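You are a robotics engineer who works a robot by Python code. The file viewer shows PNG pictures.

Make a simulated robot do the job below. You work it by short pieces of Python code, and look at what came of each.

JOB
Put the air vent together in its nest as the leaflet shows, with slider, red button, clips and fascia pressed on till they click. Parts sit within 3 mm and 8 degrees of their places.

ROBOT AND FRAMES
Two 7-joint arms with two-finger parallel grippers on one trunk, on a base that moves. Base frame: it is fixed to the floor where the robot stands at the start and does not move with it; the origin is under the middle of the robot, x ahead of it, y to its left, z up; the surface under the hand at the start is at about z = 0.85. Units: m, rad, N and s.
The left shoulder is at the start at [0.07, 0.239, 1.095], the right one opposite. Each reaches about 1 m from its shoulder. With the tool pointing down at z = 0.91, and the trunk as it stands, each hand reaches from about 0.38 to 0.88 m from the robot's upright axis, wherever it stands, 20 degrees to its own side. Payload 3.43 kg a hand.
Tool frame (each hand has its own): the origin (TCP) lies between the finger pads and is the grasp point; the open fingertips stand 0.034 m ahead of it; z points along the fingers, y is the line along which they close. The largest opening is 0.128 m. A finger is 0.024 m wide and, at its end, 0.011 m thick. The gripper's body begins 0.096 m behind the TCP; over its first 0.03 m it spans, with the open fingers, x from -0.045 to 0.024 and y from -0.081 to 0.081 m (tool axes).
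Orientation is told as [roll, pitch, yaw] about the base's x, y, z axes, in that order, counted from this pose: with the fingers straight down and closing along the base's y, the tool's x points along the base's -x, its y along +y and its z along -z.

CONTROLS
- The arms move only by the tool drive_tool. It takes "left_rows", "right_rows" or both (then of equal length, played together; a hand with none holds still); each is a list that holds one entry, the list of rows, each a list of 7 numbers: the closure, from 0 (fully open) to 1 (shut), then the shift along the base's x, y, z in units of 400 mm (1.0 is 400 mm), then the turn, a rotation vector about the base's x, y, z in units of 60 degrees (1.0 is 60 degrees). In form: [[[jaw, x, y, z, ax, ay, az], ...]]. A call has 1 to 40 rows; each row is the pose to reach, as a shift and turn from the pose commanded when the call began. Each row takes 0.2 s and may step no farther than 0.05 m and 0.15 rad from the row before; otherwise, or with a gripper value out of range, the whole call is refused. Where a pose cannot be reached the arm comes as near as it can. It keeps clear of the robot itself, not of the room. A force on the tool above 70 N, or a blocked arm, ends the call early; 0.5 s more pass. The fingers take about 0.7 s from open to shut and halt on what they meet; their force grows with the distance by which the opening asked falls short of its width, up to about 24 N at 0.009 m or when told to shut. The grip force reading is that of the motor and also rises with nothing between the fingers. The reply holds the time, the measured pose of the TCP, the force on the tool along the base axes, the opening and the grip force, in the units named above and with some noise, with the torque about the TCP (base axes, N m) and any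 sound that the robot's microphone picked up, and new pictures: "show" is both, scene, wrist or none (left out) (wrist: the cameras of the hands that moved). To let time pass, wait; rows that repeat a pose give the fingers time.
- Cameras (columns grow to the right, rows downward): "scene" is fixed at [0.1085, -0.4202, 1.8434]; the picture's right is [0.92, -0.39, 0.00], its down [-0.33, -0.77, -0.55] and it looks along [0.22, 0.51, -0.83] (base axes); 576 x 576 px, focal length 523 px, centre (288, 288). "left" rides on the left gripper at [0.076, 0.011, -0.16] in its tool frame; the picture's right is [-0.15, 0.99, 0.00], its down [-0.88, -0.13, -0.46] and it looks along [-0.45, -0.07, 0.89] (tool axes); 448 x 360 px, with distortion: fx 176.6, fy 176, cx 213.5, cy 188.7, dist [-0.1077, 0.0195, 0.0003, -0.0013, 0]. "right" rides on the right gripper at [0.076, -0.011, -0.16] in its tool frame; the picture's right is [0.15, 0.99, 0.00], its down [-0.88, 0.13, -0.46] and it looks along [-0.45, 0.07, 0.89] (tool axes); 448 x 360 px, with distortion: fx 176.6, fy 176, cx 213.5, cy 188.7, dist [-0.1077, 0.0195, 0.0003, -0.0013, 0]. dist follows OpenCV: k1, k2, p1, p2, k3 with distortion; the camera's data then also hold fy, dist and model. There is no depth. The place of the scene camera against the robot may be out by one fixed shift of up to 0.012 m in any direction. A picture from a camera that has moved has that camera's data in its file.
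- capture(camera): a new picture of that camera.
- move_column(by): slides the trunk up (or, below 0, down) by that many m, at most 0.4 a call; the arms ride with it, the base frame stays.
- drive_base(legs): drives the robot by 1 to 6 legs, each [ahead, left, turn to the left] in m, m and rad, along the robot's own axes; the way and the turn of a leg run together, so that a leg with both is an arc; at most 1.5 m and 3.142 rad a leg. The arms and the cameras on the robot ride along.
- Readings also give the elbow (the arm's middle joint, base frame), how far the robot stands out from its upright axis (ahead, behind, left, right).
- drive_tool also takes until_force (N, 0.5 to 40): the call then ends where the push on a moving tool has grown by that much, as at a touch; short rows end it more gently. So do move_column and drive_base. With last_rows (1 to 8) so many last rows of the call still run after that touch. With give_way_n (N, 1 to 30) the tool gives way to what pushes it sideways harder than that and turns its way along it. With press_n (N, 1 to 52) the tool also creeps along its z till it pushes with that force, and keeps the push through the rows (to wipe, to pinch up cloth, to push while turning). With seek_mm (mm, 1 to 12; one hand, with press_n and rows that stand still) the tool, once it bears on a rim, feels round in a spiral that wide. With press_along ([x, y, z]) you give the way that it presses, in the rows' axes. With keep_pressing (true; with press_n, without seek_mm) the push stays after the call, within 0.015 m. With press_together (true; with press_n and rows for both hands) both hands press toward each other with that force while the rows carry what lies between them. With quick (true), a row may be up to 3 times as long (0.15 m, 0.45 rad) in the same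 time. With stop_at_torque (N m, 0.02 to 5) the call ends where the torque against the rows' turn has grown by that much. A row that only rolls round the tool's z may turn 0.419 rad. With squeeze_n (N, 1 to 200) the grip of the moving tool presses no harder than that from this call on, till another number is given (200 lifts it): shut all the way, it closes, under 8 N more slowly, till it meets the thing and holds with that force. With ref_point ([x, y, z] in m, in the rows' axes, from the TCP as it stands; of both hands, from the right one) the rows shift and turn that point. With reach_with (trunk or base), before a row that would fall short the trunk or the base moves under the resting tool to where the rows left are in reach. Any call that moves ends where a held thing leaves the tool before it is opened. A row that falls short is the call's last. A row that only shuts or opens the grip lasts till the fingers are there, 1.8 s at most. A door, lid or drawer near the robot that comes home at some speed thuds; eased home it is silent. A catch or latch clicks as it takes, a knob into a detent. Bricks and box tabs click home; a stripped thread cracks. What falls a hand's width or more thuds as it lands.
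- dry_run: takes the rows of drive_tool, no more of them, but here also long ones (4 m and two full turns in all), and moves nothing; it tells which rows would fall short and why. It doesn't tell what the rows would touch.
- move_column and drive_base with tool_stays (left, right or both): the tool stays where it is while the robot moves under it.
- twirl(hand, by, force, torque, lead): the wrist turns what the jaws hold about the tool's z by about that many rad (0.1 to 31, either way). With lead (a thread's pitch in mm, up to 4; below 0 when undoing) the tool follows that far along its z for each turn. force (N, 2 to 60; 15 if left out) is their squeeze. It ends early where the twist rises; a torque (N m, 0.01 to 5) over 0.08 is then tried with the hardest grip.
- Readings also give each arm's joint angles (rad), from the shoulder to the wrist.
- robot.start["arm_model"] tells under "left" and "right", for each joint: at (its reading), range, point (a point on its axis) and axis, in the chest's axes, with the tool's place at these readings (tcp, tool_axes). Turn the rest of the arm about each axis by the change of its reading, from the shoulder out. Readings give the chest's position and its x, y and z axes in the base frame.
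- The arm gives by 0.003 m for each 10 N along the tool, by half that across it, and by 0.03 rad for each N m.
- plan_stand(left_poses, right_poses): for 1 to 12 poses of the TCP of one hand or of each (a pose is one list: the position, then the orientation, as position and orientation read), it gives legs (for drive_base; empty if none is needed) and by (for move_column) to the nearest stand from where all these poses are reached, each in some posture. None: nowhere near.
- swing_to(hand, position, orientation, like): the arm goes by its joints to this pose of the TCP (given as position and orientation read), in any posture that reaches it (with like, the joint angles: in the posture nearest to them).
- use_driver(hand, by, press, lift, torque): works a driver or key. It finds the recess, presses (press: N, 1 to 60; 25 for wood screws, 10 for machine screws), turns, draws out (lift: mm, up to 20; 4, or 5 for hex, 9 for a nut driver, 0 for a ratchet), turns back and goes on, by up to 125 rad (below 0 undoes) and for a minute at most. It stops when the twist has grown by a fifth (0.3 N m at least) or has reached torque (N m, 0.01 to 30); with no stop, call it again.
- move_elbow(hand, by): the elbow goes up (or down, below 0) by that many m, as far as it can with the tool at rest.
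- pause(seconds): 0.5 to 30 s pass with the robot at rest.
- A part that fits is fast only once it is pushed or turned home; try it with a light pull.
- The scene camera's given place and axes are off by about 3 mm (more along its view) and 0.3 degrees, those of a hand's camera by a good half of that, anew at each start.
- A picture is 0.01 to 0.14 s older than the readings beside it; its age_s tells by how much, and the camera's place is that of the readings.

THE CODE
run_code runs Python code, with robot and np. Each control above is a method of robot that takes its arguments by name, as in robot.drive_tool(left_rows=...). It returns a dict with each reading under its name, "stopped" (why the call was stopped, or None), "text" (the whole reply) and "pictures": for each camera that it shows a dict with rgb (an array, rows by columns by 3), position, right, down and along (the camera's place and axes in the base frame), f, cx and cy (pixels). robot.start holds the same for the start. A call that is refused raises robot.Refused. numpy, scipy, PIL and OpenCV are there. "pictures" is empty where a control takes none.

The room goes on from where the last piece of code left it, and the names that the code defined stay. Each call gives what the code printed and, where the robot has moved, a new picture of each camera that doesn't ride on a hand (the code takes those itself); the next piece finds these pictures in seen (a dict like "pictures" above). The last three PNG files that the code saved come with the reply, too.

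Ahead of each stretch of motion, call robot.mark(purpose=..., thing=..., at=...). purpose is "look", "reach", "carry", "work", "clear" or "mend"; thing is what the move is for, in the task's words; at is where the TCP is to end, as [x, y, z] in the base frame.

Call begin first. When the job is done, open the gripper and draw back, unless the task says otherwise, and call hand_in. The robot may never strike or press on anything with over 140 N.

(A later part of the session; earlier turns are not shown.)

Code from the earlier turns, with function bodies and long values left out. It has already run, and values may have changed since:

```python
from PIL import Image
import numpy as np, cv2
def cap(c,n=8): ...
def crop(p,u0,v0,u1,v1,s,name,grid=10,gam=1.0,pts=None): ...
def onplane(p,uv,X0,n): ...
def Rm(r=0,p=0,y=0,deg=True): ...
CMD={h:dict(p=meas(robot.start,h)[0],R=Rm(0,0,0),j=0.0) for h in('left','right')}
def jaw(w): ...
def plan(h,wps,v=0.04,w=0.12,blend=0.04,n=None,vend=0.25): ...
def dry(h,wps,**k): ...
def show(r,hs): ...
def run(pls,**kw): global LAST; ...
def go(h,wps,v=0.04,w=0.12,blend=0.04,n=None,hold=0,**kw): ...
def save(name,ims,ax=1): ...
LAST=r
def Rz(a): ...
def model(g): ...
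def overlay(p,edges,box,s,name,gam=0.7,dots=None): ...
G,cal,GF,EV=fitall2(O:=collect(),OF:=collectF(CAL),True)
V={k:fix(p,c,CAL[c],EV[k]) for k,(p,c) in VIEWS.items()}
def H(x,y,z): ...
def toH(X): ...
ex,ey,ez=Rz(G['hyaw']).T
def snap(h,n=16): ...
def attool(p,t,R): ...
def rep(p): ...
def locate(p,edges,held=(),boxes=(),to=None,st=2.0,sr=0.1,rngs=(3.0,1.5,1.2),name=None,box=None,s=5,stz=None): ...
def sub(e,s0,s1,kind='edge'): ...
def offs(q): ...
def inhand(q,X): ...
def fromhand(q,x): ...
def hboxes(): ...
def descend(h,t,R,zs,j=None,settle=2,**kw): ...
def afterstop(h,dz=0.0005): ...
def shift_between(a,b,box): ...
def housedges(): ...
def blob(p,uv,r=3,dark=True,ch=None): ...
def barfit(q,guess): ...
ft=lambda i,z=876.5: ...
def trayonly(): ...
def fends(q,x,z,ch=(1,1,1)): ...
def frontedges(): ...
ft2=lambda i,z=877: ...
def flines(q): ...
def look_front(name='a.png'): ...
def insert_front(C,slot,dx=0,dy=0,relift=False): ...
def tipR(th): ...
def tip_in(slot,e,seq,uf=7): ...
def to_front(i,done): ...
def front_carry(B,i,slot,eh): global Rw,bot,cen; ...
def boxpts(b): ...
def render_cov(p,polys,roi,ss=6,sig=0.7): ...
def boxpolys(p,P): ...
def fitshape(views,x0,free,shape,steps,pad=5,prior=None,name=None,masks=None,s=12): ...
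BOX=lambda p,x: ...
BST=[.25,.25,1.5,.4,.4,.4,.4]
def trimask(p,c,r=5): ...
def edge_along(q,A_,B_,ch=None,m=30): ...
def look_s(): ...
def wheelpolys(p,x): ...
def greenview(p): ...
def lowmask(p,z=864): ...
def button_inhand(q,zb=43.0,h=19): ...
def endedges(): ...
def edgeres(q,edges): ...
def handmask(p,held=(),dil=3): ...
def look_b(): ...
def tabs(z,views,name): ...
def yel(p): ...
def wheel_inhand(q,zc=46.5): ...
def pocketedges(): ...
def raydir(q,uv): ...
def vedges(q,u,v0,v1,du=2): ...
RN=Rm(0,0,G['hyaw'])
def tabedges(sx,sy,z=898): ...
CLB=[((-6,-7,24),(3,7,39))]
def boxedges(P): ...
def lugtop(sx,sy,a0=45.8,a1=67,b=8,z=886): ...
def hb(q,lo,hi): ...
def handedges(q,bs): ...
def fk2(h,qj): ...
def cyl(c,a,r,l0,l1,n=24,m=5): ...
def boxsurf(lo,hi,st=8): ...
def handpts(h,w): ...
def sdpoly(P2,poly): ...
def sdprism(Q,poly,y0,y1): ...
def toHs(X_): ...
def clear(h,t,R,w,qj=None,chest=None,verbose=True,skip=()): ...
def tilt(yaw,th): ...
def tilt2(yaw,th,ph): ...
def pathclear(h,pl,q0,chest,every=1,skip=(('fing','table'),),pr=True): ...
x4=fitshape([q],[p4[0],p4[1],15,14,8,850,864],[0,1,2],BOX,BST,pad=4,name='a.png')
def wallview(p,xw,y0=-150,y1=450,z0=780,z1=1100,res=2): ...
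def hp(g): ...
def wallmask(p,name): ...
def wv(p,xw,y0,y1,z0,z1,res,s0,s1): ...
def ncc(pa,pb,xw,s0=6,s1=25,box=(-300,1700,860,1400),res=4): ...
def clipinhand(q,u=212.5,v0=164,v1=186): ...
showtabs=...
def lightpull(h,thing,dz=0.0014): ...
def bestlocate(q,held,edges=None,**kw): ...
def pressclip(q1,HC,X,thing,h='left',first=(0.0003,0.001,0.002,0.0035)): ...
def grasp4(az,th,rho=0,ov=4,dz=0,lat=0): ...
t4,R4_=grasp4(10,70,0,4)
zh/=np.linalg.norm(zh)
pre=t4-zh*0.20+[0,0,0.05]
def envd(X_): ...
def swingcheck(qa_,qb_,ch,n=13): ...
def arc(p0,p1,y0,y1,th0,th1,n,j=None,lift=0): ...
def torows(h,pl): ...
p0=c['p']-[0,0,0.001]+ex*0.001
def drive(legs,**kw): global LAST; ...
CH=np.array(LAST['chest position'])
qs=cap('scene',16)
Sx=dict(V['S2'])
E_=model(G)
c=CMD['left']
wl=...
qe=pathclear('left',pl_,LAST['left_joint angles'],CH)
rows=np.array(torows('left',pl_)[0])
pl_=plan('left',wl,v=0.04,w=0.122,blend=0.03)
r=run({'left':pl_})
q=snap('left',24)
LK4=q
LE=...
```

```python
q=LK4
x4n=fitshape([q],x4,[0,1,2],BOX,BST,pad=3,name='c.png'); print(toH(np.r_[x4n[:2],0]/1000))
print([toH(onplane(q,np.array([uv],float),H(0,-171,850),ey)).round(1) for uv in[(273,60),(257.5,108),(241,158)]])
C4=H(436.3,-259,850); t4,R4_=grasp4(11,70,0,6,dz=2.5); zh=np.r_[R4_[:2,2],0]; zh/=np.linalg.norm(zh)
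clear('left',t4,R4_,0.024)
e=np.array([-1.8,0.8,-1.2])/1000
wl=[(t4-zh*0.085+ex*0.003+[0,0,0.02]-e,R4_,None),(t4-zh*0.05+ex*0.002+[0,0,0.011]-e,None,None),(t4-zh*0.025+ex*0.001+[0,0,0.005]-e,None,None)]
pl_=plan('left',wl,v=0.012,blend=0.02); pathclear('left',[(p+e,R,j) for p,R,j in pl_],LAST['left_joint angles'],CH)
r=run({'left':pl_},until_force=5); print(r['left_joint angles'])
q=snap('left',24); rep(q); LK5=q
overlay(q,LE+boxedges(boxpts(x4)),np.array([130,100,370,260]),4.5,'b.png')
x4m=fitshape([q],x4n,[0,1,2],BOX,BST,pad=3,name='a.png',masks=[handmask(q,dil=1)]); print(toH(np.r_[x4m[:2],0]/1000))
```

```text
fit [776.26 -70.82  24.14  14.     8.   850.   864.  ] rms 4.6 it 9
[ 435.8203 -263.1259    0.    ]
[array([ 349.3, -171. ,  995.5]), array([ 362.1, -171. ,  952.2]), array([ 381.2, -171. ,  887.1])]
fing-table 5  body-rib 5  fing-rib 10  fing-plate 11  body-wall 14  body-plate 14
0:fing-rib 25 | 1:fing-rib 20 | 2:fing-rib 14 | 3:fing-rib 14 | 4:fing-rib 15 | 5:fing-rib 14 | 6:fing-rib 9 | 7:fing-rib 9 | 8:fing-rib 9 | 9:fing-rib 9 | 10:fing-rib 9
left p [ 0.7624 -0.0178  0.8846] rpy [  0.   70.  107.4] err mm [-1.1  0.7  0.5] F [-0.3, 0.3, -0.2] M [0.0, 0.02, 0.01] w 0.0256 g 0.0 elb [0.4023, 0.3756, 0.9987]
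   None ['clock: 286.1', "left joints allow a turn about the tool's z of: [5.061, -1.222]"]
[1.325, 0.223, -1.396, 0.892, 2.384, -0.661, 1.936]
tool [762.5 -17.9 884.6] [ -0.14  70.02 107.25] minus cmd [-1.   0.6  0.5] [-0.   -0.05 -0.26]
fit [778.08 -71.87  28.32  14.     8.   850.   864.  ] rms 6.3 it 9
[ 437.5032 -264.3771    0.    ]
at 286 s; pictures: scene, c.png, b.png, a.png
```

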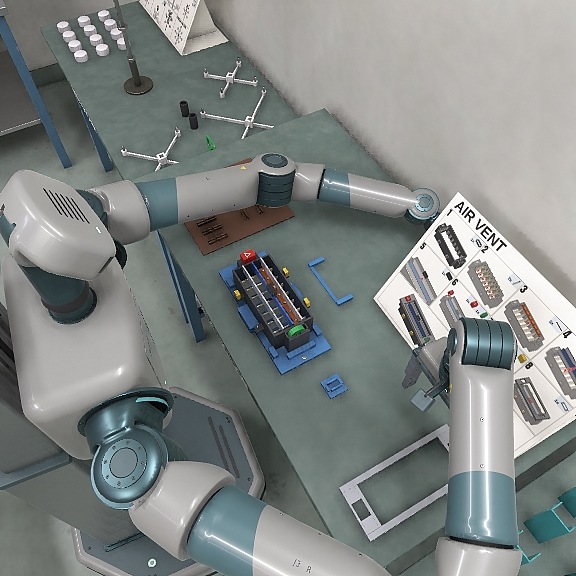

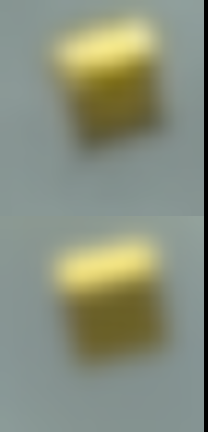

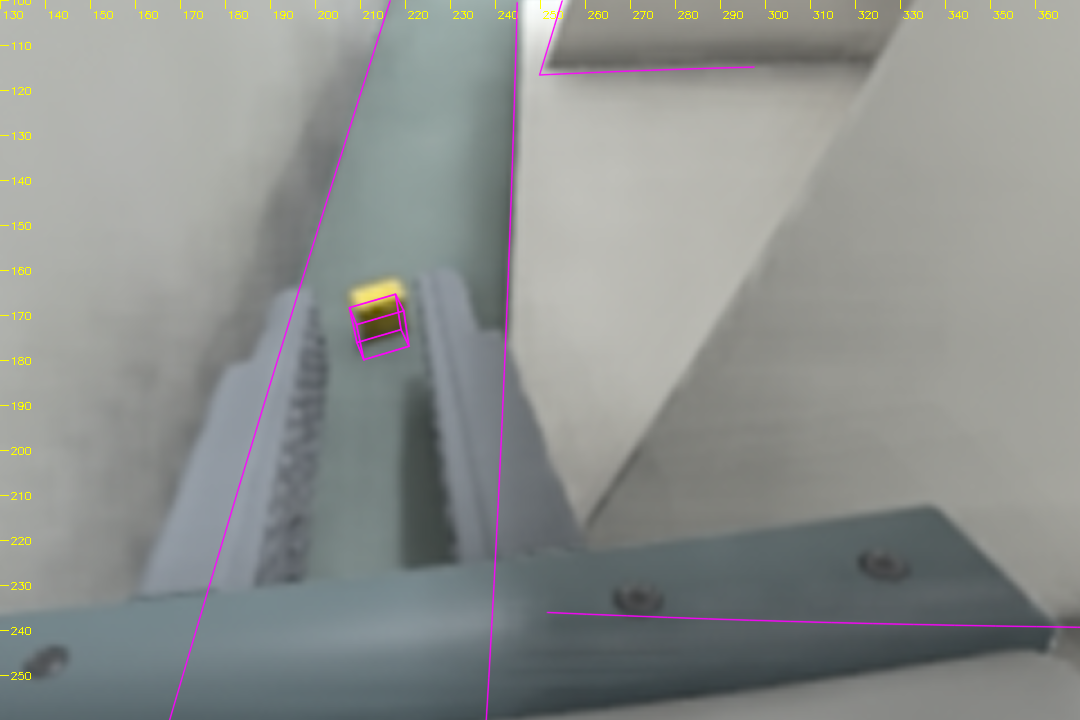

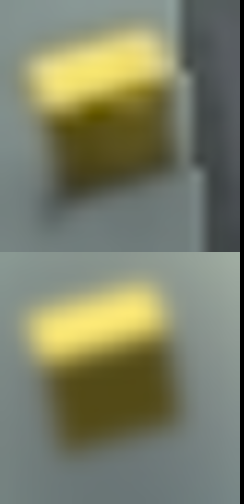

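```python
C4=H(436.5,-261,850); t4,R4_=grasp4(10.5,71,0,5.5,dz=2.5); zh=np.r_[R4_[:2,2],0]; zh/=np.linalg.norm(zh)
clear('left',t4,R4_,0.0256); e=offs(LK5)[0]
r=go('left',[(t4-zh*0.012+[0,0,0.001]-e,R4_,None),(t4-e,None,None)],v=0.007,blend=0.006,until_force=4)
q=snap('left',24); rep(q); LK6=q
fe=handedges(q,[((-12,s*12.9,-10),(12,s*23.9,34)) for s in(-1,1)])
save('a.png',[crop(q,180,150,250,220,8,None,gam=0.8),overlay(q,fe+boxedges(boxpts([*(C4[:2]*1000),28,14,8,850,864])),np.array([180,150,250,220]),8,None)])
Image.fromarray(cv2.resize(q['rgb'],None,fx=2.4,fy=2.4,interpolation=cv2.INTER_CUBIC)).save('b.png')
x4k=fitshape([q],x4m,[0,1,2],BOX,BST,pad=3,masks=[handmask(q,dil=1)]); print(toH(np.r_[x4k[:2],0]/1000),inhand(q,np.r_[x4k[:2],857]/1000))
```

```text
fing-table 5  body-rib 6  fing-rib 9  fing-plate 10  body-plate 12  body-wall 13
left p [ 0.7683 -0.0441  0.8765] rpy [ -0.5  70.9 106.7] err mm [-1.5 -0.7 -0.4] F [-0.5, 0.8, -0.4] M [0.02, -0.01, -0.01] w 0.0256 g 0.2 elb [0.41, 0.34, 0.9888]
   None ['clock: 288.0', "left joints allow a turn about the tool's z of: [4.887, -1.222]"]
tool [768.1 -44.7 876.6] [ -0.6   70.87 106.67] minus cmd [-1.7 -1.2 -0.3] [ 0.18 -0.15  0.09]
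fit [776.98 -72.2   27.02  14.     8.   850.   864.  ] rms 7.4 it 9
[ 436.3693 -264.5769    0.    ] [-9.0653 -0.2802 33.7398]
at 288 s; pictures: scene, a.png, b.png
```

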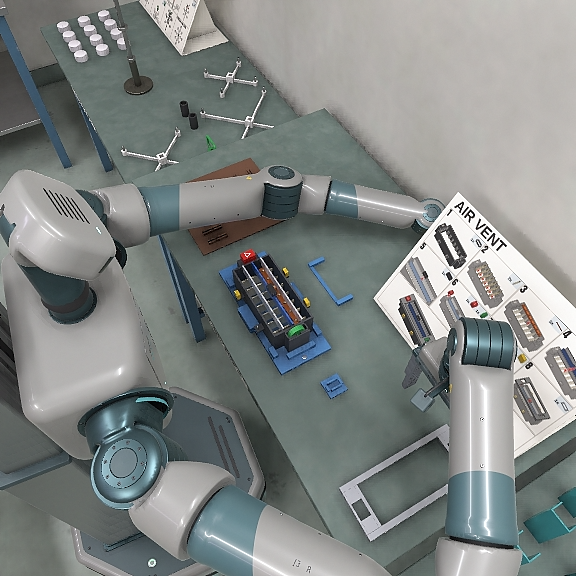

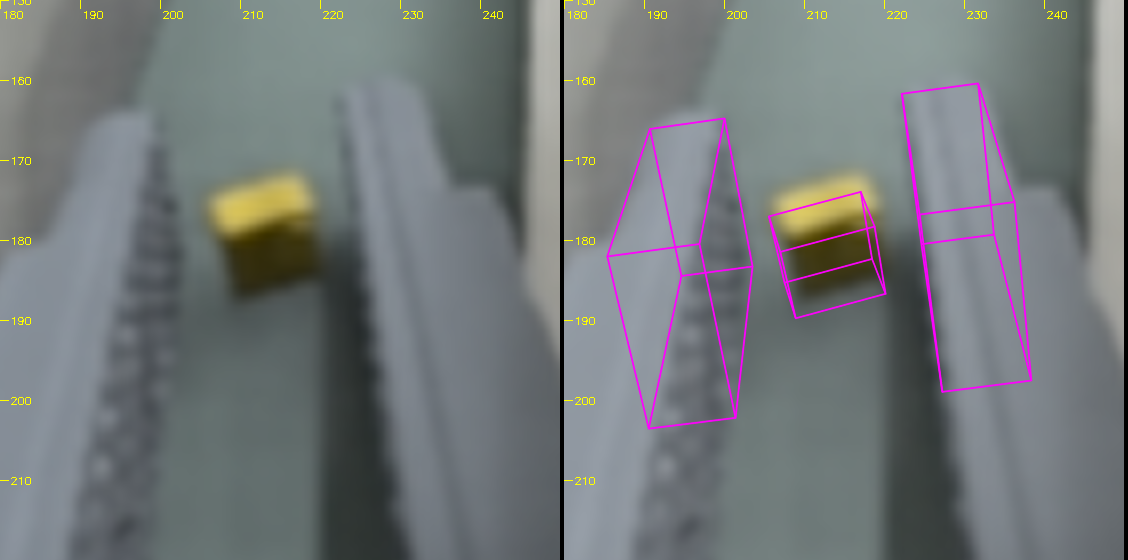

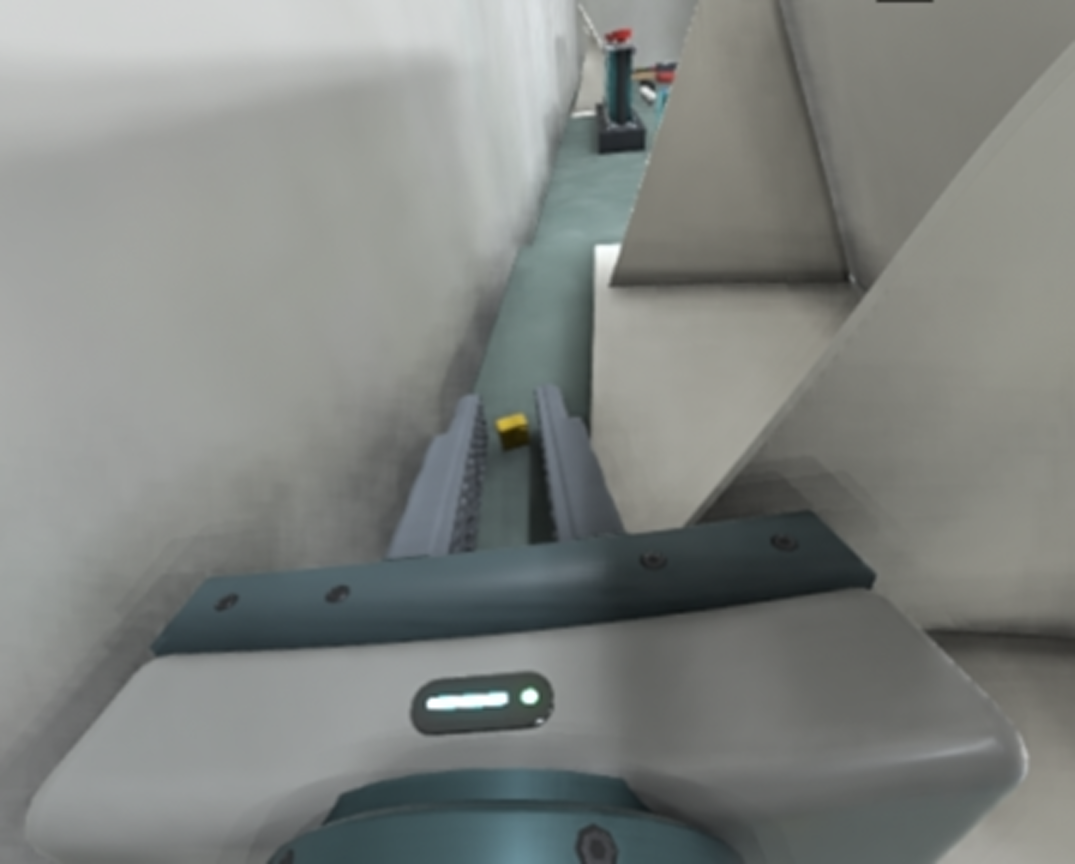

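```python
C4=H(436.4,-264.5,850); t4,R4_=grasp4(9.7,71,0,4.5,dz=1.0); zh=np.r_[R4_[:2,2],0]; zh/=np.linalg.norm(zh)
clear('left',t4,R4_,0.0256); e=offs(LK6)[0]; print((t4-e-CMD['left']['p'])*1000)
r=go('left',[(t4-e,R4_,jaw(0.022))],n=3,until_force=3.5)
if not r['stopped']:
    c=CMD['left']; r=run({'left':[(c['p'],c['R'],1.0)]*3})
q=snap('left',24); rep(q); LK7=q
crop(q,190,155,240,205,16,'a.png',gam=0.7,grid=5); print(vedges(q,212.5,164,192))
```

```text
fing-table 4  body-rib 4  fing-plate 10  fing-rib 10  body-plate 11  body-wall 12
[ 1.068  -0.6587 -0.7064]
left p [ 0.7692 -0.0442  0.8758] rpy [ -0.3  70.8 106.2] err mm [-1.7 -0.1 -0.4] F [0.5, -0.4, 0.8] M [0.0, -0.02, 0.0] w 0.0226 g 0.1 elb [0.4049, 0.3331, 0.9894]
   None ['clock: 288.9', "left joints allow a turn about the tool's z of: [4.887, -1.222]"]
left p [ 0.7684 -0.045   0.8756] rpy [ -1.3  71.2 105.1] err mm [-2.5 -0.9 -0.6] F [0.6, -0.2, -0.4] M [-0.02, -0.01, 0.0] w 0.0143 g 23.9 elb [0.4083, 0.3352, 0.9905]
   None ['clock: 290.1', "left joints allow a turn about the tool's z of: [4.887, -1.222]"]
tool [768.8 -45.2 875.5] [ -1.37  71.1  105.08] minus cmd [-2.1 -1.1 -0.7] [ 0.03 -0.45  0.03]
[(np.float64(172.9), np.float32(34.6)), (np.float64(178.0), np.float32(75.3)), (np.float64(187.0), np.float32(25.2)), (np.float64(191.1), np.float32(6.1))]
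at 290 s; pictures: scene, a.png
```

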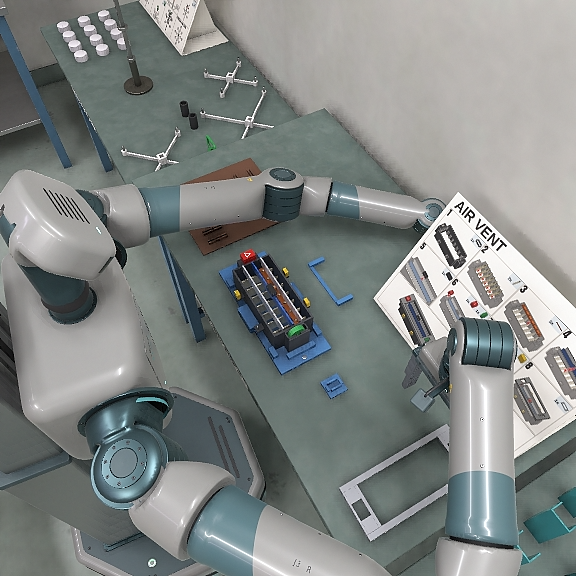

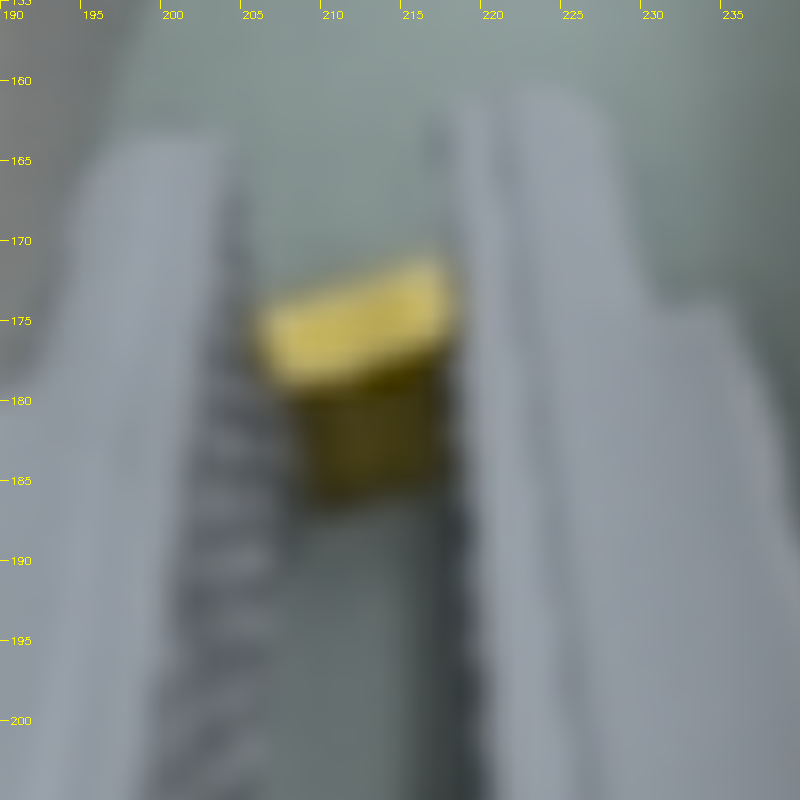

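```python
c=CMD['left']; pg=c['p'].copy(); cl4=inhand(LK7,np.r_[x4k[:2],850]/1000); print(cl4)
D4=H(388,-5,850)-np.r_[x4k[:2],850]/1000
wl=[(pg-zh*0.012+[0,0,0.006],None,None),(pg-zh*0.06+ex*0.002+[0,0,0.012],None,None),(pg-ex*0.014+ey*0.15+[0,0,0.014],None,None),(pg+D4+[0,0,0.010]-ey*0.03+ex*0.008,None,None),(pg+D4+[0,0,0.004],None,None)]
pl_=plan('left',wl,v=0.022,blend=0.02); e=offs(LK7)[0]; pathclear('left',[(p+e,R,jaw(0.0145)) for p,R,j in pl_],LAST['left_joint angles'],CH)
robot.mark(purpose='carry',thing='clip 4',at=[float(x) for x in pg+D4])
r=run({'left':pl_})
q=snap('left',24); rep(q); LK8=q
crop(q,190,155,240,205,16,'a.png',gam=0.7,grid=5); print(vedges(q,212.5,164,192))
```

```text
[-14.9371  -0.0383  34.9611]
0:body-rib 12 | 1:fing-plate 14 | 2:fing-plate 14 | 3:fing-plate 13 | 4:fing-plate 13 | 5:fing-plate 13 | 6:fing-plate 13 | 7:fing-plate 13 | 8:fing-plate 12 | 9:fing-plate 25 | 10:body-table 25 | 11:body-table 22 | 12:body-table 19 | 13:body-table 18
left p [0.6893 0.2091 0.8822] rpy [ -1.3  71.2 105.2] err mm [-3.5  1.   2. ] F [0.0, -0.3, -0.2] M [-0.03, -0.01, -0.01] w 0.0142 g 23.6 elb [0.3152, 0.567, 0.982]
   None ['clock: 293.8', "left joints allow a turn about the tool's z of: [5.061, -1.396]"]
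tool [689.3 209.4 882.1] [ -1.29  71.1  105.17] minus cmd [-3.5  1.3  2. ] [ 0.01 -0.43  0.05]
[(np.float64(172.9), np.float32(31.2)), (np.float64(178.0), np.float32(60.7)), (np.float64(180.5), np.float32(8.3)), (np.float64(187.0), np.float32(9.7)), (np.float64(190.0), np.float32(8.8))]
at 294 s; pictures: scene, a.png
```

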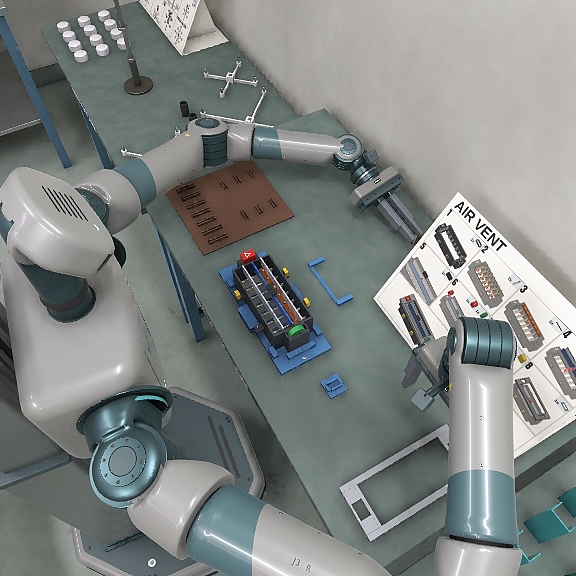

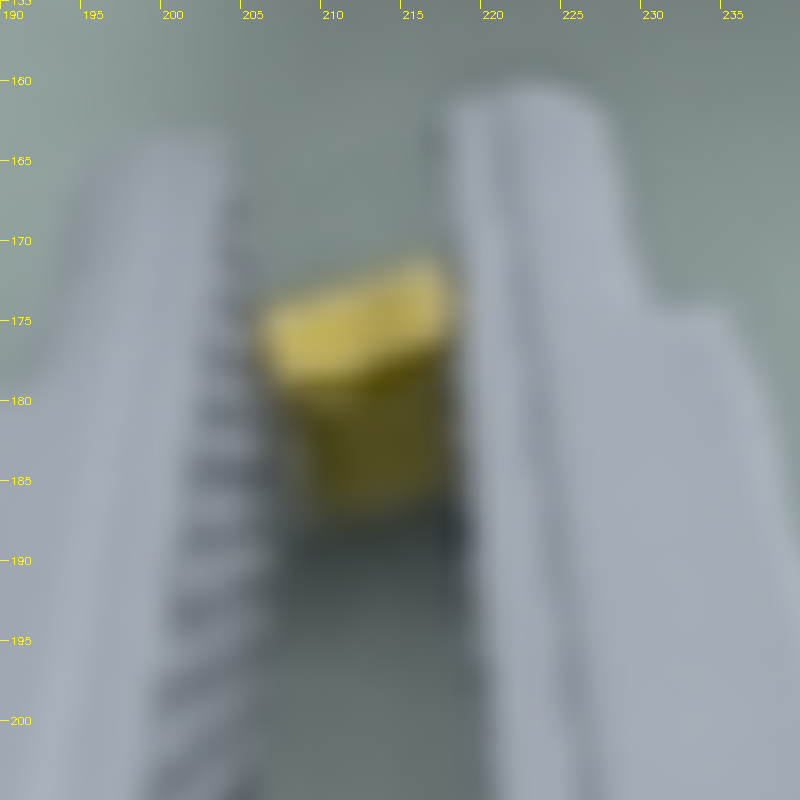

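```python
c=CMD['left']; z0=c['p'][2]
r=descend('left',c['p'].copy(),c['R'],list(z0-np.array([0.002,0.0035,0.0045,0.0053,0.006,0.0067,0.0074,0.008,0.0086])),until_force=2.5); afterstop('left',dz=0.0012)
q=snap('left',24); rep(q); LK9=q
crop(q,190,155,240,205,16,'a.png',gam=0.7,grid=5); print(vedges(q,212.5,164,192))
```

```text
left p [0.6911 0.2087 0.8749] rpy [ -0.9  71.3 105.5] err mm [-1.7  0.6  3.3] F [-0.5, -0.3, 1.3] M [-0.01, 0.03, -0.04] w 0.0142 g 24.2 elb [0.3178, 0.5649, 0.9767]
   stopped in row 8 (left hand): the force on the tool changed by as much as was asked; the commanded pose now lies on the row's line, as far along as the tool got ['clock: 295.9', "left joints allow a turn about the tool's z of: [5.061, -1.396]", "stopped in row 8 (left hand): the force on the tool changed by as much as was asked; the commanded pose now lies on the row's line, as far along as the tool got"]
tool [691.5 207.9 875.1] [ -0.93  71.26 105.47] minus cmd [-1.3 -0.2  1.4] [-0.16 -0.36  0.01]
[(np.float64(172.9), np.float32(34.5)), (np.float64(177.9), np.float32(62.3)), (np.float64(180.6), np.float32(8.9)), (np.float64(184.5), np.float32(6.4)), (np.float64(187.1), np.float32(18.9))]
at 296 s; pictures: scene, a.png
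```

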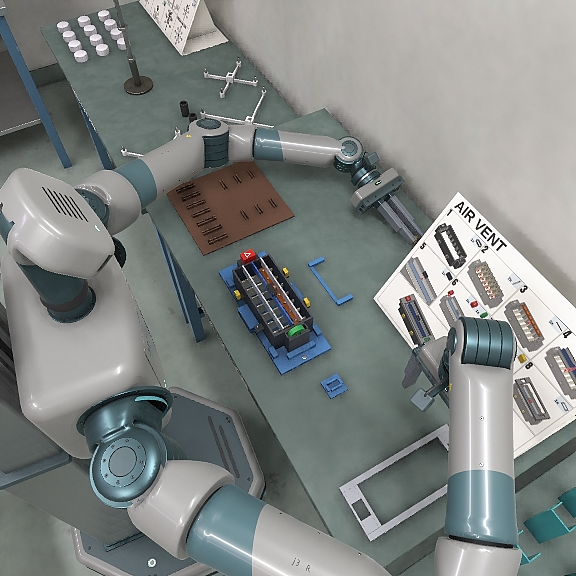

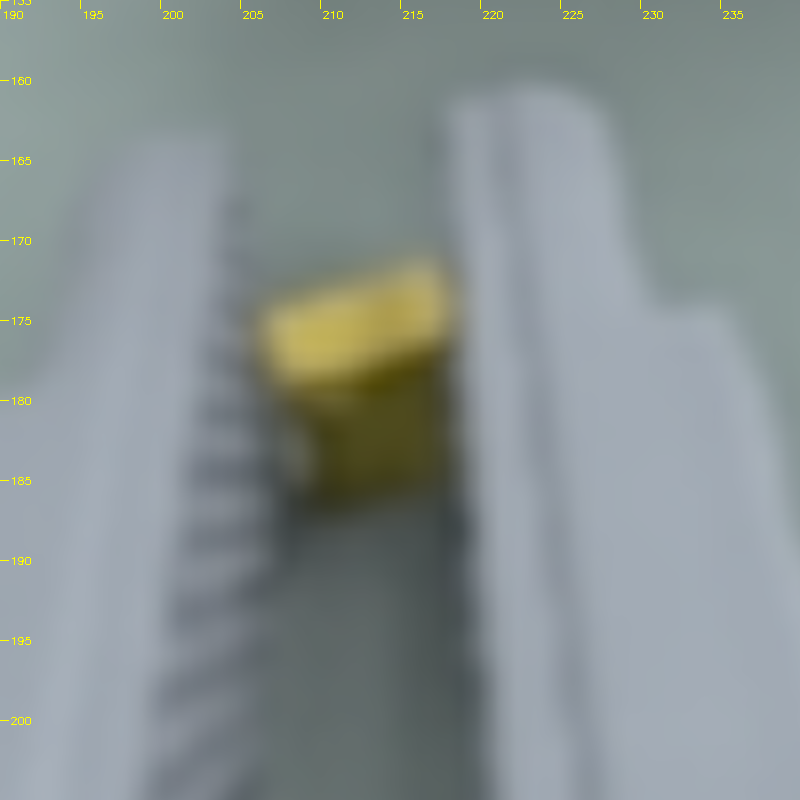

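```python
c=CMD['left']; robot.mark(purpose='reach',thing='clip 4',at=[0.70,0.181,0.8887])
r=run({'left':[(c['p']+[0,0,0.0003],c['R'],jaw(0.030))]*3})
q=snap('left',16); rep(q); c4=fromhand(q,cl4)
x4s=fitshape([q],[c4[0]*1000,c4[1]*1000,27,14,8,850,864],[0,1,2],BOX,BST,pad=3,masks=[handmask(q,dil=1)]); c4=np.r_[x4s[:2],850]/1000
e=np.array([-1.8,0.3,0.8])/1000; wl=[]; yg=float(np.clip(x4s[2],22,32))+90
for s in np.arange(1,7)/6:
    th=71*(1-s); R_=tilt(106.3+(yg-106.3)*s,-th); outv=Rm(0,0,106.3+(yg-106.3)*s)[:,0]
    tip=c4+outv*0.002+[0,0,(7.5+12*np.sin(np.radians(th)))/1000]; wl.append((tip-R_[:,2]*0.034-e,R_,None))
pl_=plan('left',wl,v=0.03,w=0.11,blend=0.0); print(pathclear('left',[(p+e,R,j) for p,R,j in pl_],LAST['left_joint angles'],CH,skip=()).round(2))
rr=dry('left',wl,v=0.03,w=0.11,blend=0.0)
if 'every row is in reach' in rr['text']:
    r=run({'left':pl_}); print(r['left_joint angles'])
    q=snap('left',24); rep(q); LK10=q
    crop(q,180,140,250,205,12,'a.png',gam=0.7,grid=5)
    x4t=fitshape([q],x4s,[0,1,2],BOX,BST,pad=3,masks=[handmask(q,dil=1)],name='b.png'); print(inhand(q,np.r_[x4t[:2],850]/1000))
```

```text
left p [0.6912 0.2071 0.8757] rpy [ -0.7  71.2 105.7] err mm [-1.6 -1.   1.7] F [-0.4, -0.8, 0.6] M [-0.01, -0.01, 0.03] w 0.0305 g 0.2 elb [0.3179, 0.564, 0.982]
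   None ['clock: 296.8', "left joints allow a turn about the tool's z of: [5.061, -1.396]"]
tool [691.4 207.1 875.7] [ -0.73  71.2  105.68] minus cmd [-1.4 -1.   1.7] [-0.13 -0.28  0.03]
fit [700.15 180.17  28.22  14.     8.   850.   864.  ] rms 6.6 it 4
0:fing-table 3 | 1:fing-table 5 | 2:fing-table 7 | 3:fing-table 7 | 4:fing-table 7 | 5:fing-table 7 | 6:fing-table 7 | 7:fing-table 7 | 8:fing-table 7 | 9:fing-table 7 | 10:fing-table 7 | 11:fing-table 7 | 12:fing-table 7 | 13:fing-table 7
[ 1.77  0.18 -1.99  0.88  1.97 -1.41  2.7 ]
14 rows: every row is in reach
left p [0.7006 0.1781 0.8924] rpy [ -0.2   0.3 118. ] err mm [-2.3 -0.   1.7] F [0.0, 0.5, -0.1] M [-0.01, -0.01, 0.0] w 0.0305 g 0.0 elb [0.4091, 0.3593, 1.1715]
   None ['clock: 300.1', "left joints allow a turn about the tool's z of: [5.585, -0.349]"]
[1.78, 0.185, -1.981, 0.918, 1.96, -1.403, 2.716]
tool [703.7 175.9 890.7] [ -0.26   0.34 117.84] minus cmd [ 0.8 -2.3  0. ] [-0.18 -0.39 -0.37]
fit [701.59 181.33  27.01  14.     8.   850.   864.  ] rms 3.9 it 9
[-6.0801 -0.4898 40.6787]
at 300 s; pictures: scene, a.png, b.png
```

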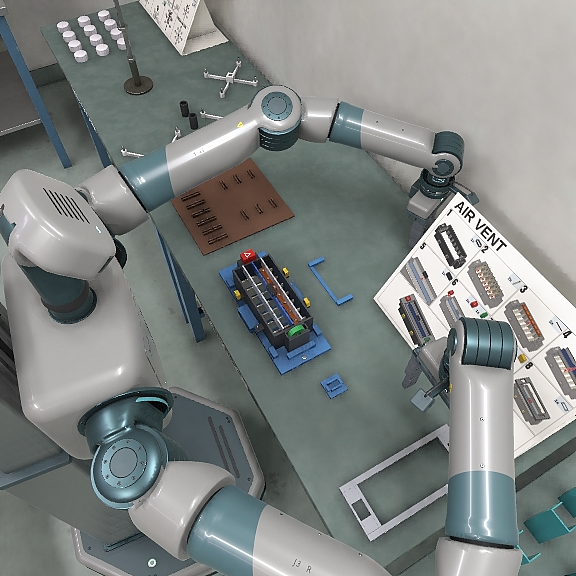

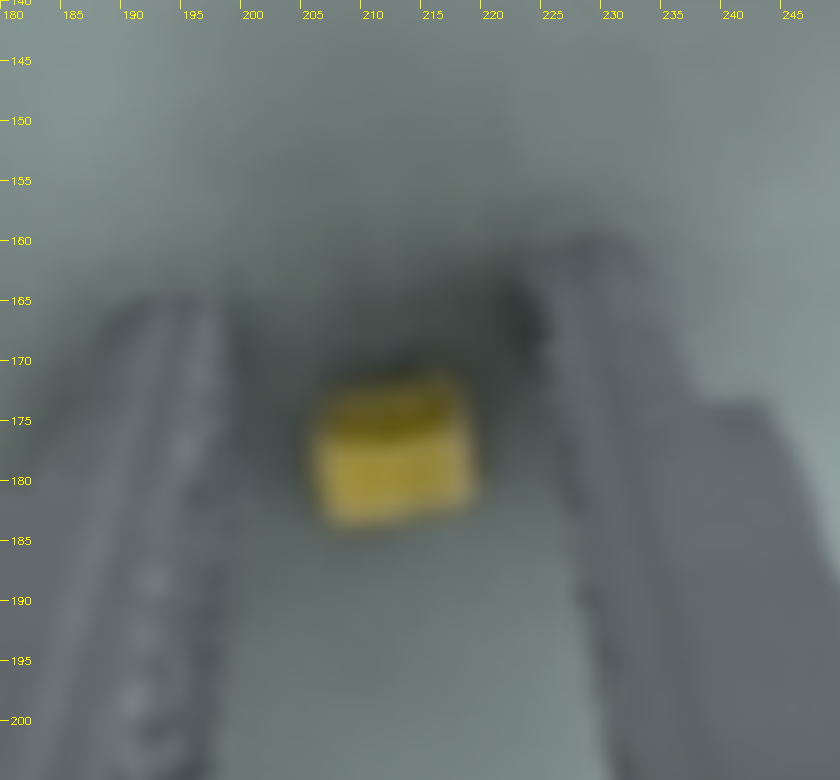

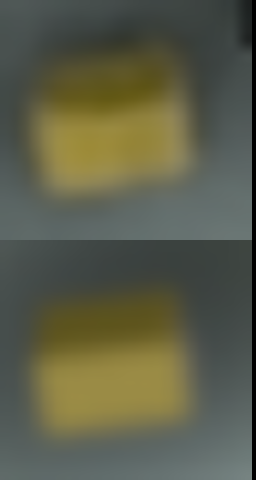

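```python
c=CMD['left']; pg=c['p']-c['R'][:,0]*0.0047+[0,0,-0.003]
r=run({'left':[(c['p']+(pg-c['p'])*0.6,c['R'],jaw(0.026)),(pg,c['R'],jaw(0.022)),(pg,c['R'],jaw(0.018)),(pg,c['R'],1.0),(pg,c['R'],1.0),(pg,c['R'],1.0)]})
q=snap('left',24); rep(q); crop(q,196,156,232,192,20,'a.png',gam=0.8,grid=5); clipinhand(q)
```

```text
left p [0.7    0.1813 0.8892] rpy [ -0.2   0.2 118. ] err mm [-0.7 -1.   1.5] F [-0.5, 0.0, -0.1] M [0.02, 0.03, 0.03] w 0.0136 g 23.9 elb [0.4081, 0.3627, 1.1744]
   None ['clock: 302.8', "left joints allow a turn about the tool's z of: [5.76, -0.349]"]
tool [699.6 181.4 889.4] [ -0.24   0.13 117.9 ] minus cmd [-1.1 -0.9  1.7] [-0.   -0.27 -0.31]
[(np.float64(165.4), np.float32(11.5)), (np.float64(169.3), np.float32(24.7)), (np.float64(180.0), np.float32(16.4))]
165.4 [(850, array([ 7.21,  0.96, 39.4 ])), (864, array([12.12,  1.73, 25.41]))]
169.3 [(850, array([ 2.3 ,  0.23, 39.39])), (864, array([ 7.56,  1.05, 25.4 ]))]
180.0 [(850, array([-11.68,  -1.84,  39.37])), (864, array([-5.44, -0.87, 25.38]))]
at 303 s; pictures: scene, a.png
```

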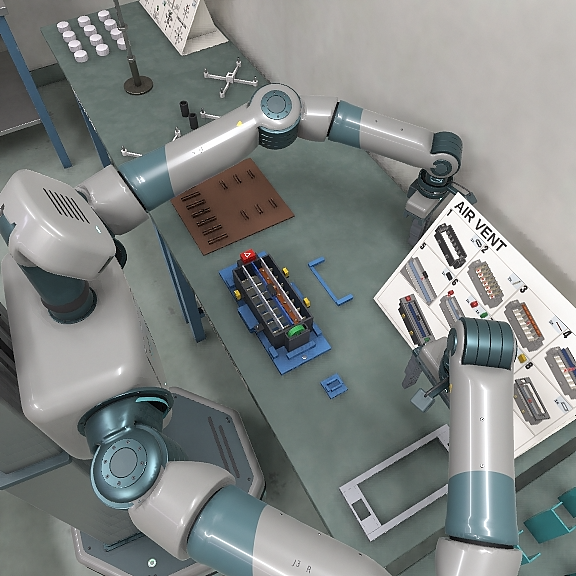

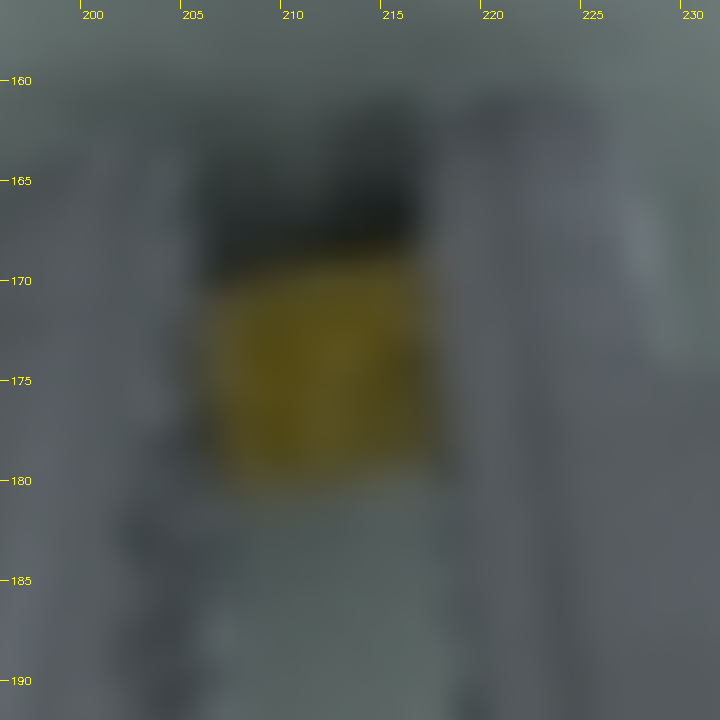

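```python
HC=np.array([-1.7,0,39.3])
tgt=H(-59.6,-45.4,905.5)-RN@HC/1000-(ex*0.5+ey*1.0+ez*1.5)/1000
c=CMD['left']
wl=[(c['p']+ey*0.012+[0,0,0.02],None,None),(H(345,45,940),Rm(0,0,100),None),(H(190,15,992),Rm(0,0,55),None),(H(-25,-42,998),Rm(0,0,10),None),(tgt-ex*0.001+[0,0,0.04],RN,None),(tgt,RN,None)]
pl_=plan('left',wl,v=0.04,w=0.13,blend=0.035); print(pathclear('left',pl_,LAST['left_joint angles'],CH,skip=[('fing','table'),('fing','vent')]).round(2))
print([tuple(toH(p).round(0).tolist()) for p,_,_ in pl_[-6:]])
r=dry('left',wl+[(tgt-[0,0,0.02],None,None)],v=0.04,w=0.13,blend=0.035)
if 'every row is in reach' in r['text']:
    robot.mark(purpose='carry',thing='clip 4',at=[float(x) for x in tgt])
    r=run({'left':pl_})
    q=snap('left',24); rep(q)
    def multilocate(q,held,edges=None,**kw):
        import io,contextlib
        edges=edges or housedges()+endedges()[3:5]; outs=[]
        for dx in(-2.5,0,2.5):
            with contextlib.redirect_stdout(io.StringIO()):
                q1=locate(attool(q,q['t']+ex*dx/1000,q['R']),edges,held,hboxes(),toH,stz=1.0,rngs=(2.0,1.2,1.0))
            outs.append(q1); print(dx,(toH(q1['t'])-toH(q['t'])).round(1),len(q1['dots']))
        q1=max(outs,key=lambda a:len(a['dots'])); q1=locate(q1,edges,held,hboxes(),toH,stz=1.0,rngs=(1.0,),**kw); q1['t0']=q['t']; return q1
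    q1=multilocate(q,CLB,name='a.png',box=[160,130,340,230],s=6)
    print('clip bottom in H',toH(fromhand(q1,HC)).round(2)); showtabs(q1,[(-1,-1),(-1,1)],'b.png')
```

```text
0:body-wall 35 | 1:cam-board 20 | 2:cam-board 21 | 3:cam-board 36 | 4:cam-board 49 | 5:cam-board 81 | 6:body-board 76 | 7:body-board 78 | 8:body-board 95 | 9:fing-board 114 | 10:fing-board 130 | 11:fing-board 147 | 12:body-vent 155 | 13:body-vent 156 | 14:body-vent 157 | 15:body-vent 154 | 16:body-vent 136 | 17:body-vent 113 | 18:body-vent 103
[ 2.01  0.27 -1.7   2.39  1.86 -1.26  2.16]
[(39.0, -25.0, 996.0), (3.0, -35.0, 997.0), (-33.0, -43.0, 994.0), (-61.0, -46.0, 976.0), (-62.0, -46.0, 953.0), (-62.0, -46.0, 943.0)]
20 rows: every row is in reach
left p [0.2542 0.0882 0.9442] rpy [-0.1  0.1  6.2] err mm [-2.7  1.3  0.9] F [1.0, -0.2, 0.7] M [0.0, -0.02, 0.01] w 0.0136 g 23.6 elb [0.3694, 0.3922, 1.2791]
   None ['clock: 307.6', "left joints allow a turn about the tool's z of: [5.236, -1.92]"]
tool [254.4  88.2 944. ] [-0.11  0.01  6.21] minus cmd [-2.5  1.3  0.7] [-0.11 -0.   -0.43]
-2.5 [-2.6  1.2  0. ] 20
0 [1.3 1.  0.2] 48
2.5 [1.3 1.2 0.1] 49
locate: shift [ 0.03  0.07 -0.07] turn [-0.01  0.    0.01] sd [0.36 0.5  0.66] edge res [0.1, -0.1, -0.1, -0.0, 0.1]
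tool [255.7  89.6 944. ] [-0.12  0.02  6.23] minus cmd [-1.2  2.7  0.7] [-0.12  0.   -0.42]
clip bottom in H [-61.03 -43.63 904.72]
at 308 s; pictures: scene, a.png, b.png
```

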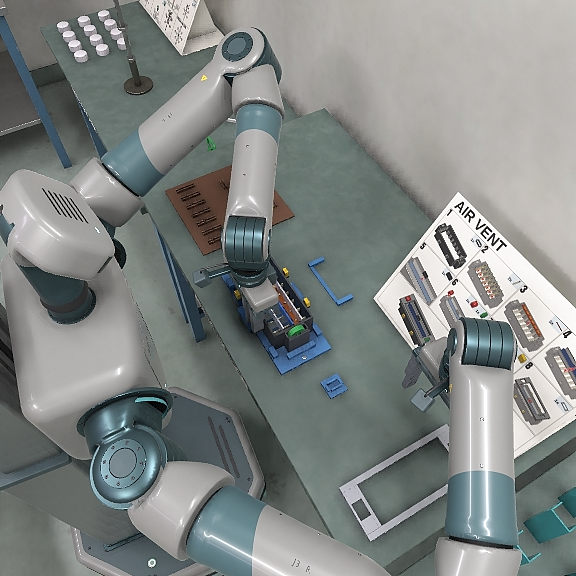

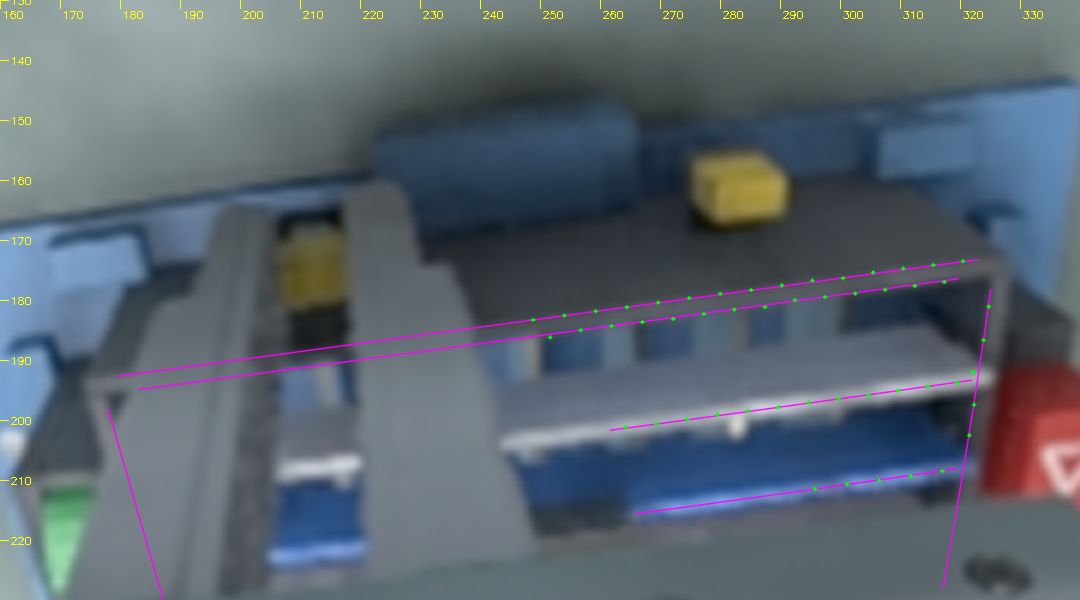

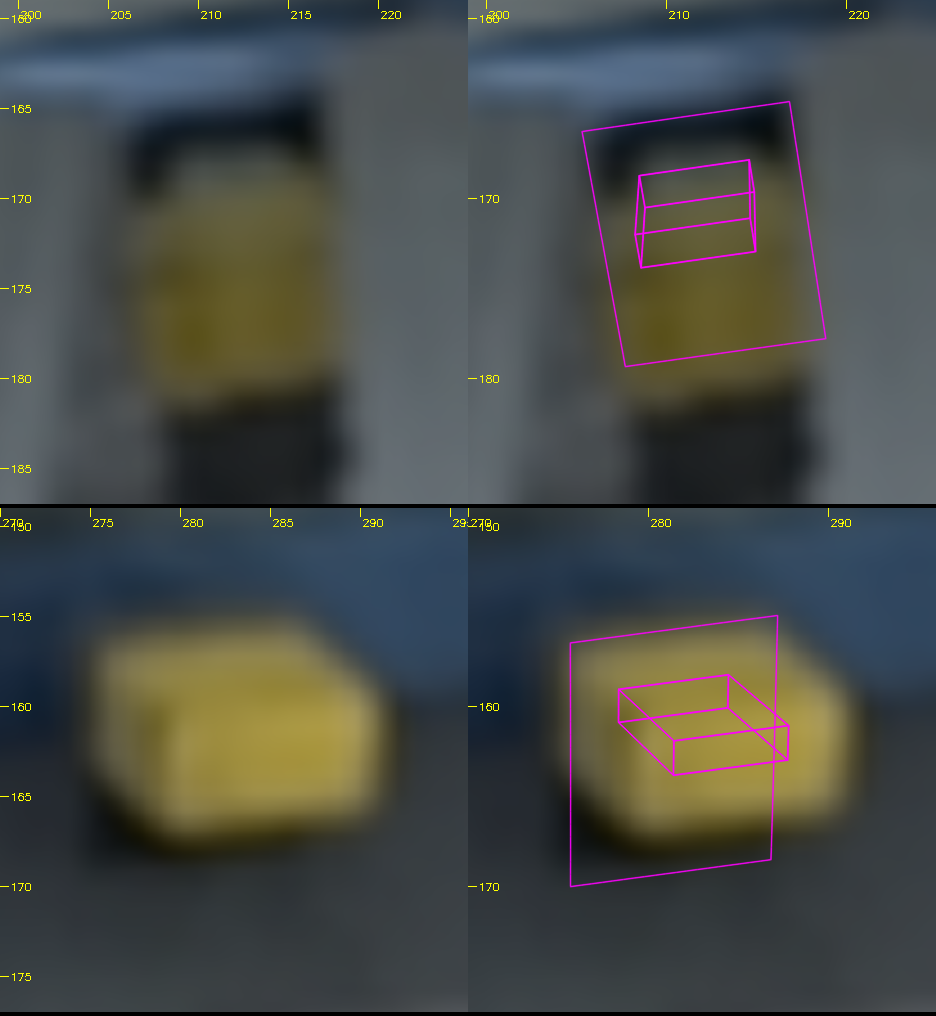

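```python
qq_=pressclip(q1,HC,H(-59.8,-45.2,888.5),'clip 4'); print(vedges(qq_,212.5,160,186))
crop(qq_,190,145,300,195,10,'a.png',gam=0.7,grid=5)
if 'snap' in LAST['text']: lightpull('left','clip 4',0.0016)
```

```text
left p [0.2581 0.0859 0.94  ] rpy [-0.1  0.1  6.2] err mm [-0.2  0.4 16.7] F [-0.4, 0.9, 1.2] M [0.0, 0.02, 0.03] w 0.0136 g 24.0 elb [0.3763, 0.388, 1.2718]
   stopped in row 8 (left hand): the force on the tool changed by as much as was asked; the commanded pose now lies on the row's line, as far along as the tool got ['clock: 309.7', "left joints allow a turn about the tool's z of: [5.236, -1.92]", "stopped in row 8 (left hand): the force on the tool changed by as much as was asked; the commanded pose now lies on the row's line, as far along as the tool got"]
tool [257.9  85.4 940.4] [-0.13  0.12  6.16] minus cmd [-0.4 -0.1  0.9] [-0.14  0.1  -0.48]
clip bottom in H [-57.96 -46.86 901.13]
[(np.float64(160.6), np.float32(27.9)), (np.float64(164.0), np.float32(40.8)), (np.float64(166.6), np.float32(23.7)), (np.float64(169.3), np.float32(18.3)), (np.float64(173.6), np.float32(8.4)), (np.float64(180.9), np.float32(33.3))]
at 310 s; pictures: scene, a.png
```

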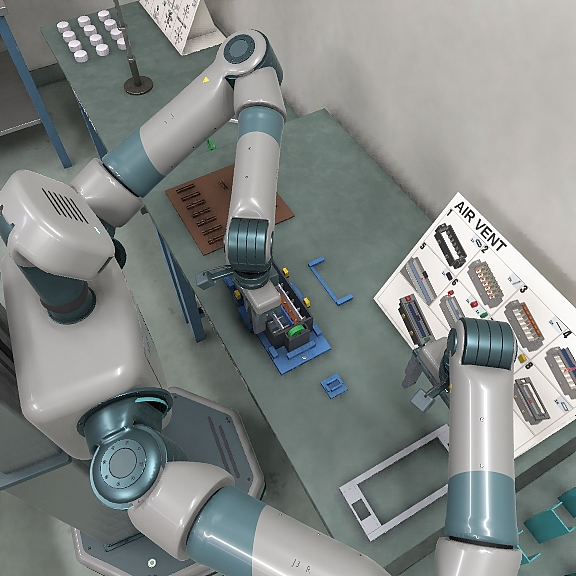

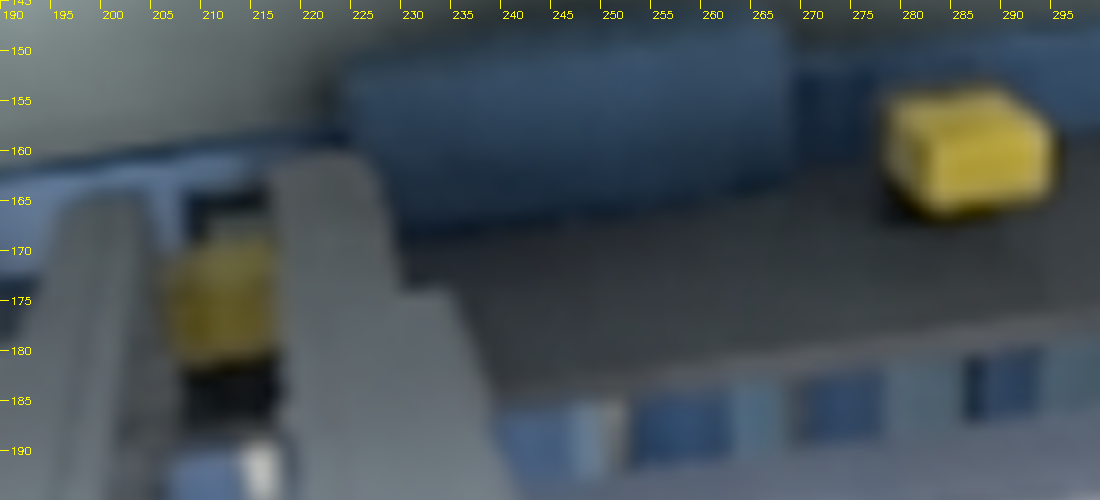

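```python
q=snap('left',24); q1=multilocate(q,CLB,name='a.png',box=[160,130,340,230],s=6)
print('clip bottom in H',toH(fromhand(q1,HC)).round(2)); showtabs(q1,[(-1,-1),(-1,1)],'b.png')
```

```text
-2.5 [-3.   1.2  0.2] 22
0 [0.8 1.3 0.1] 50
2.5 [ 0.9  1.4 -0.1] 50
locate: shift [ 0.09  0.09 -0.08] turn [-0.02  0.01  0.02] sd [0.38 0.58 0.75] edge res [0.2, -0.0, -0.1, -0.0, 0.1]
tool [258.6  86.9 940.4] [-0.17  0.13  6.21] minus cmd [0.3 1.4 0.9] [-0.18  0.11 -0.43]
clip bottom in H [-58.49 -46.74 901.07]
at 310 s; pictures: a.png, b.png
```

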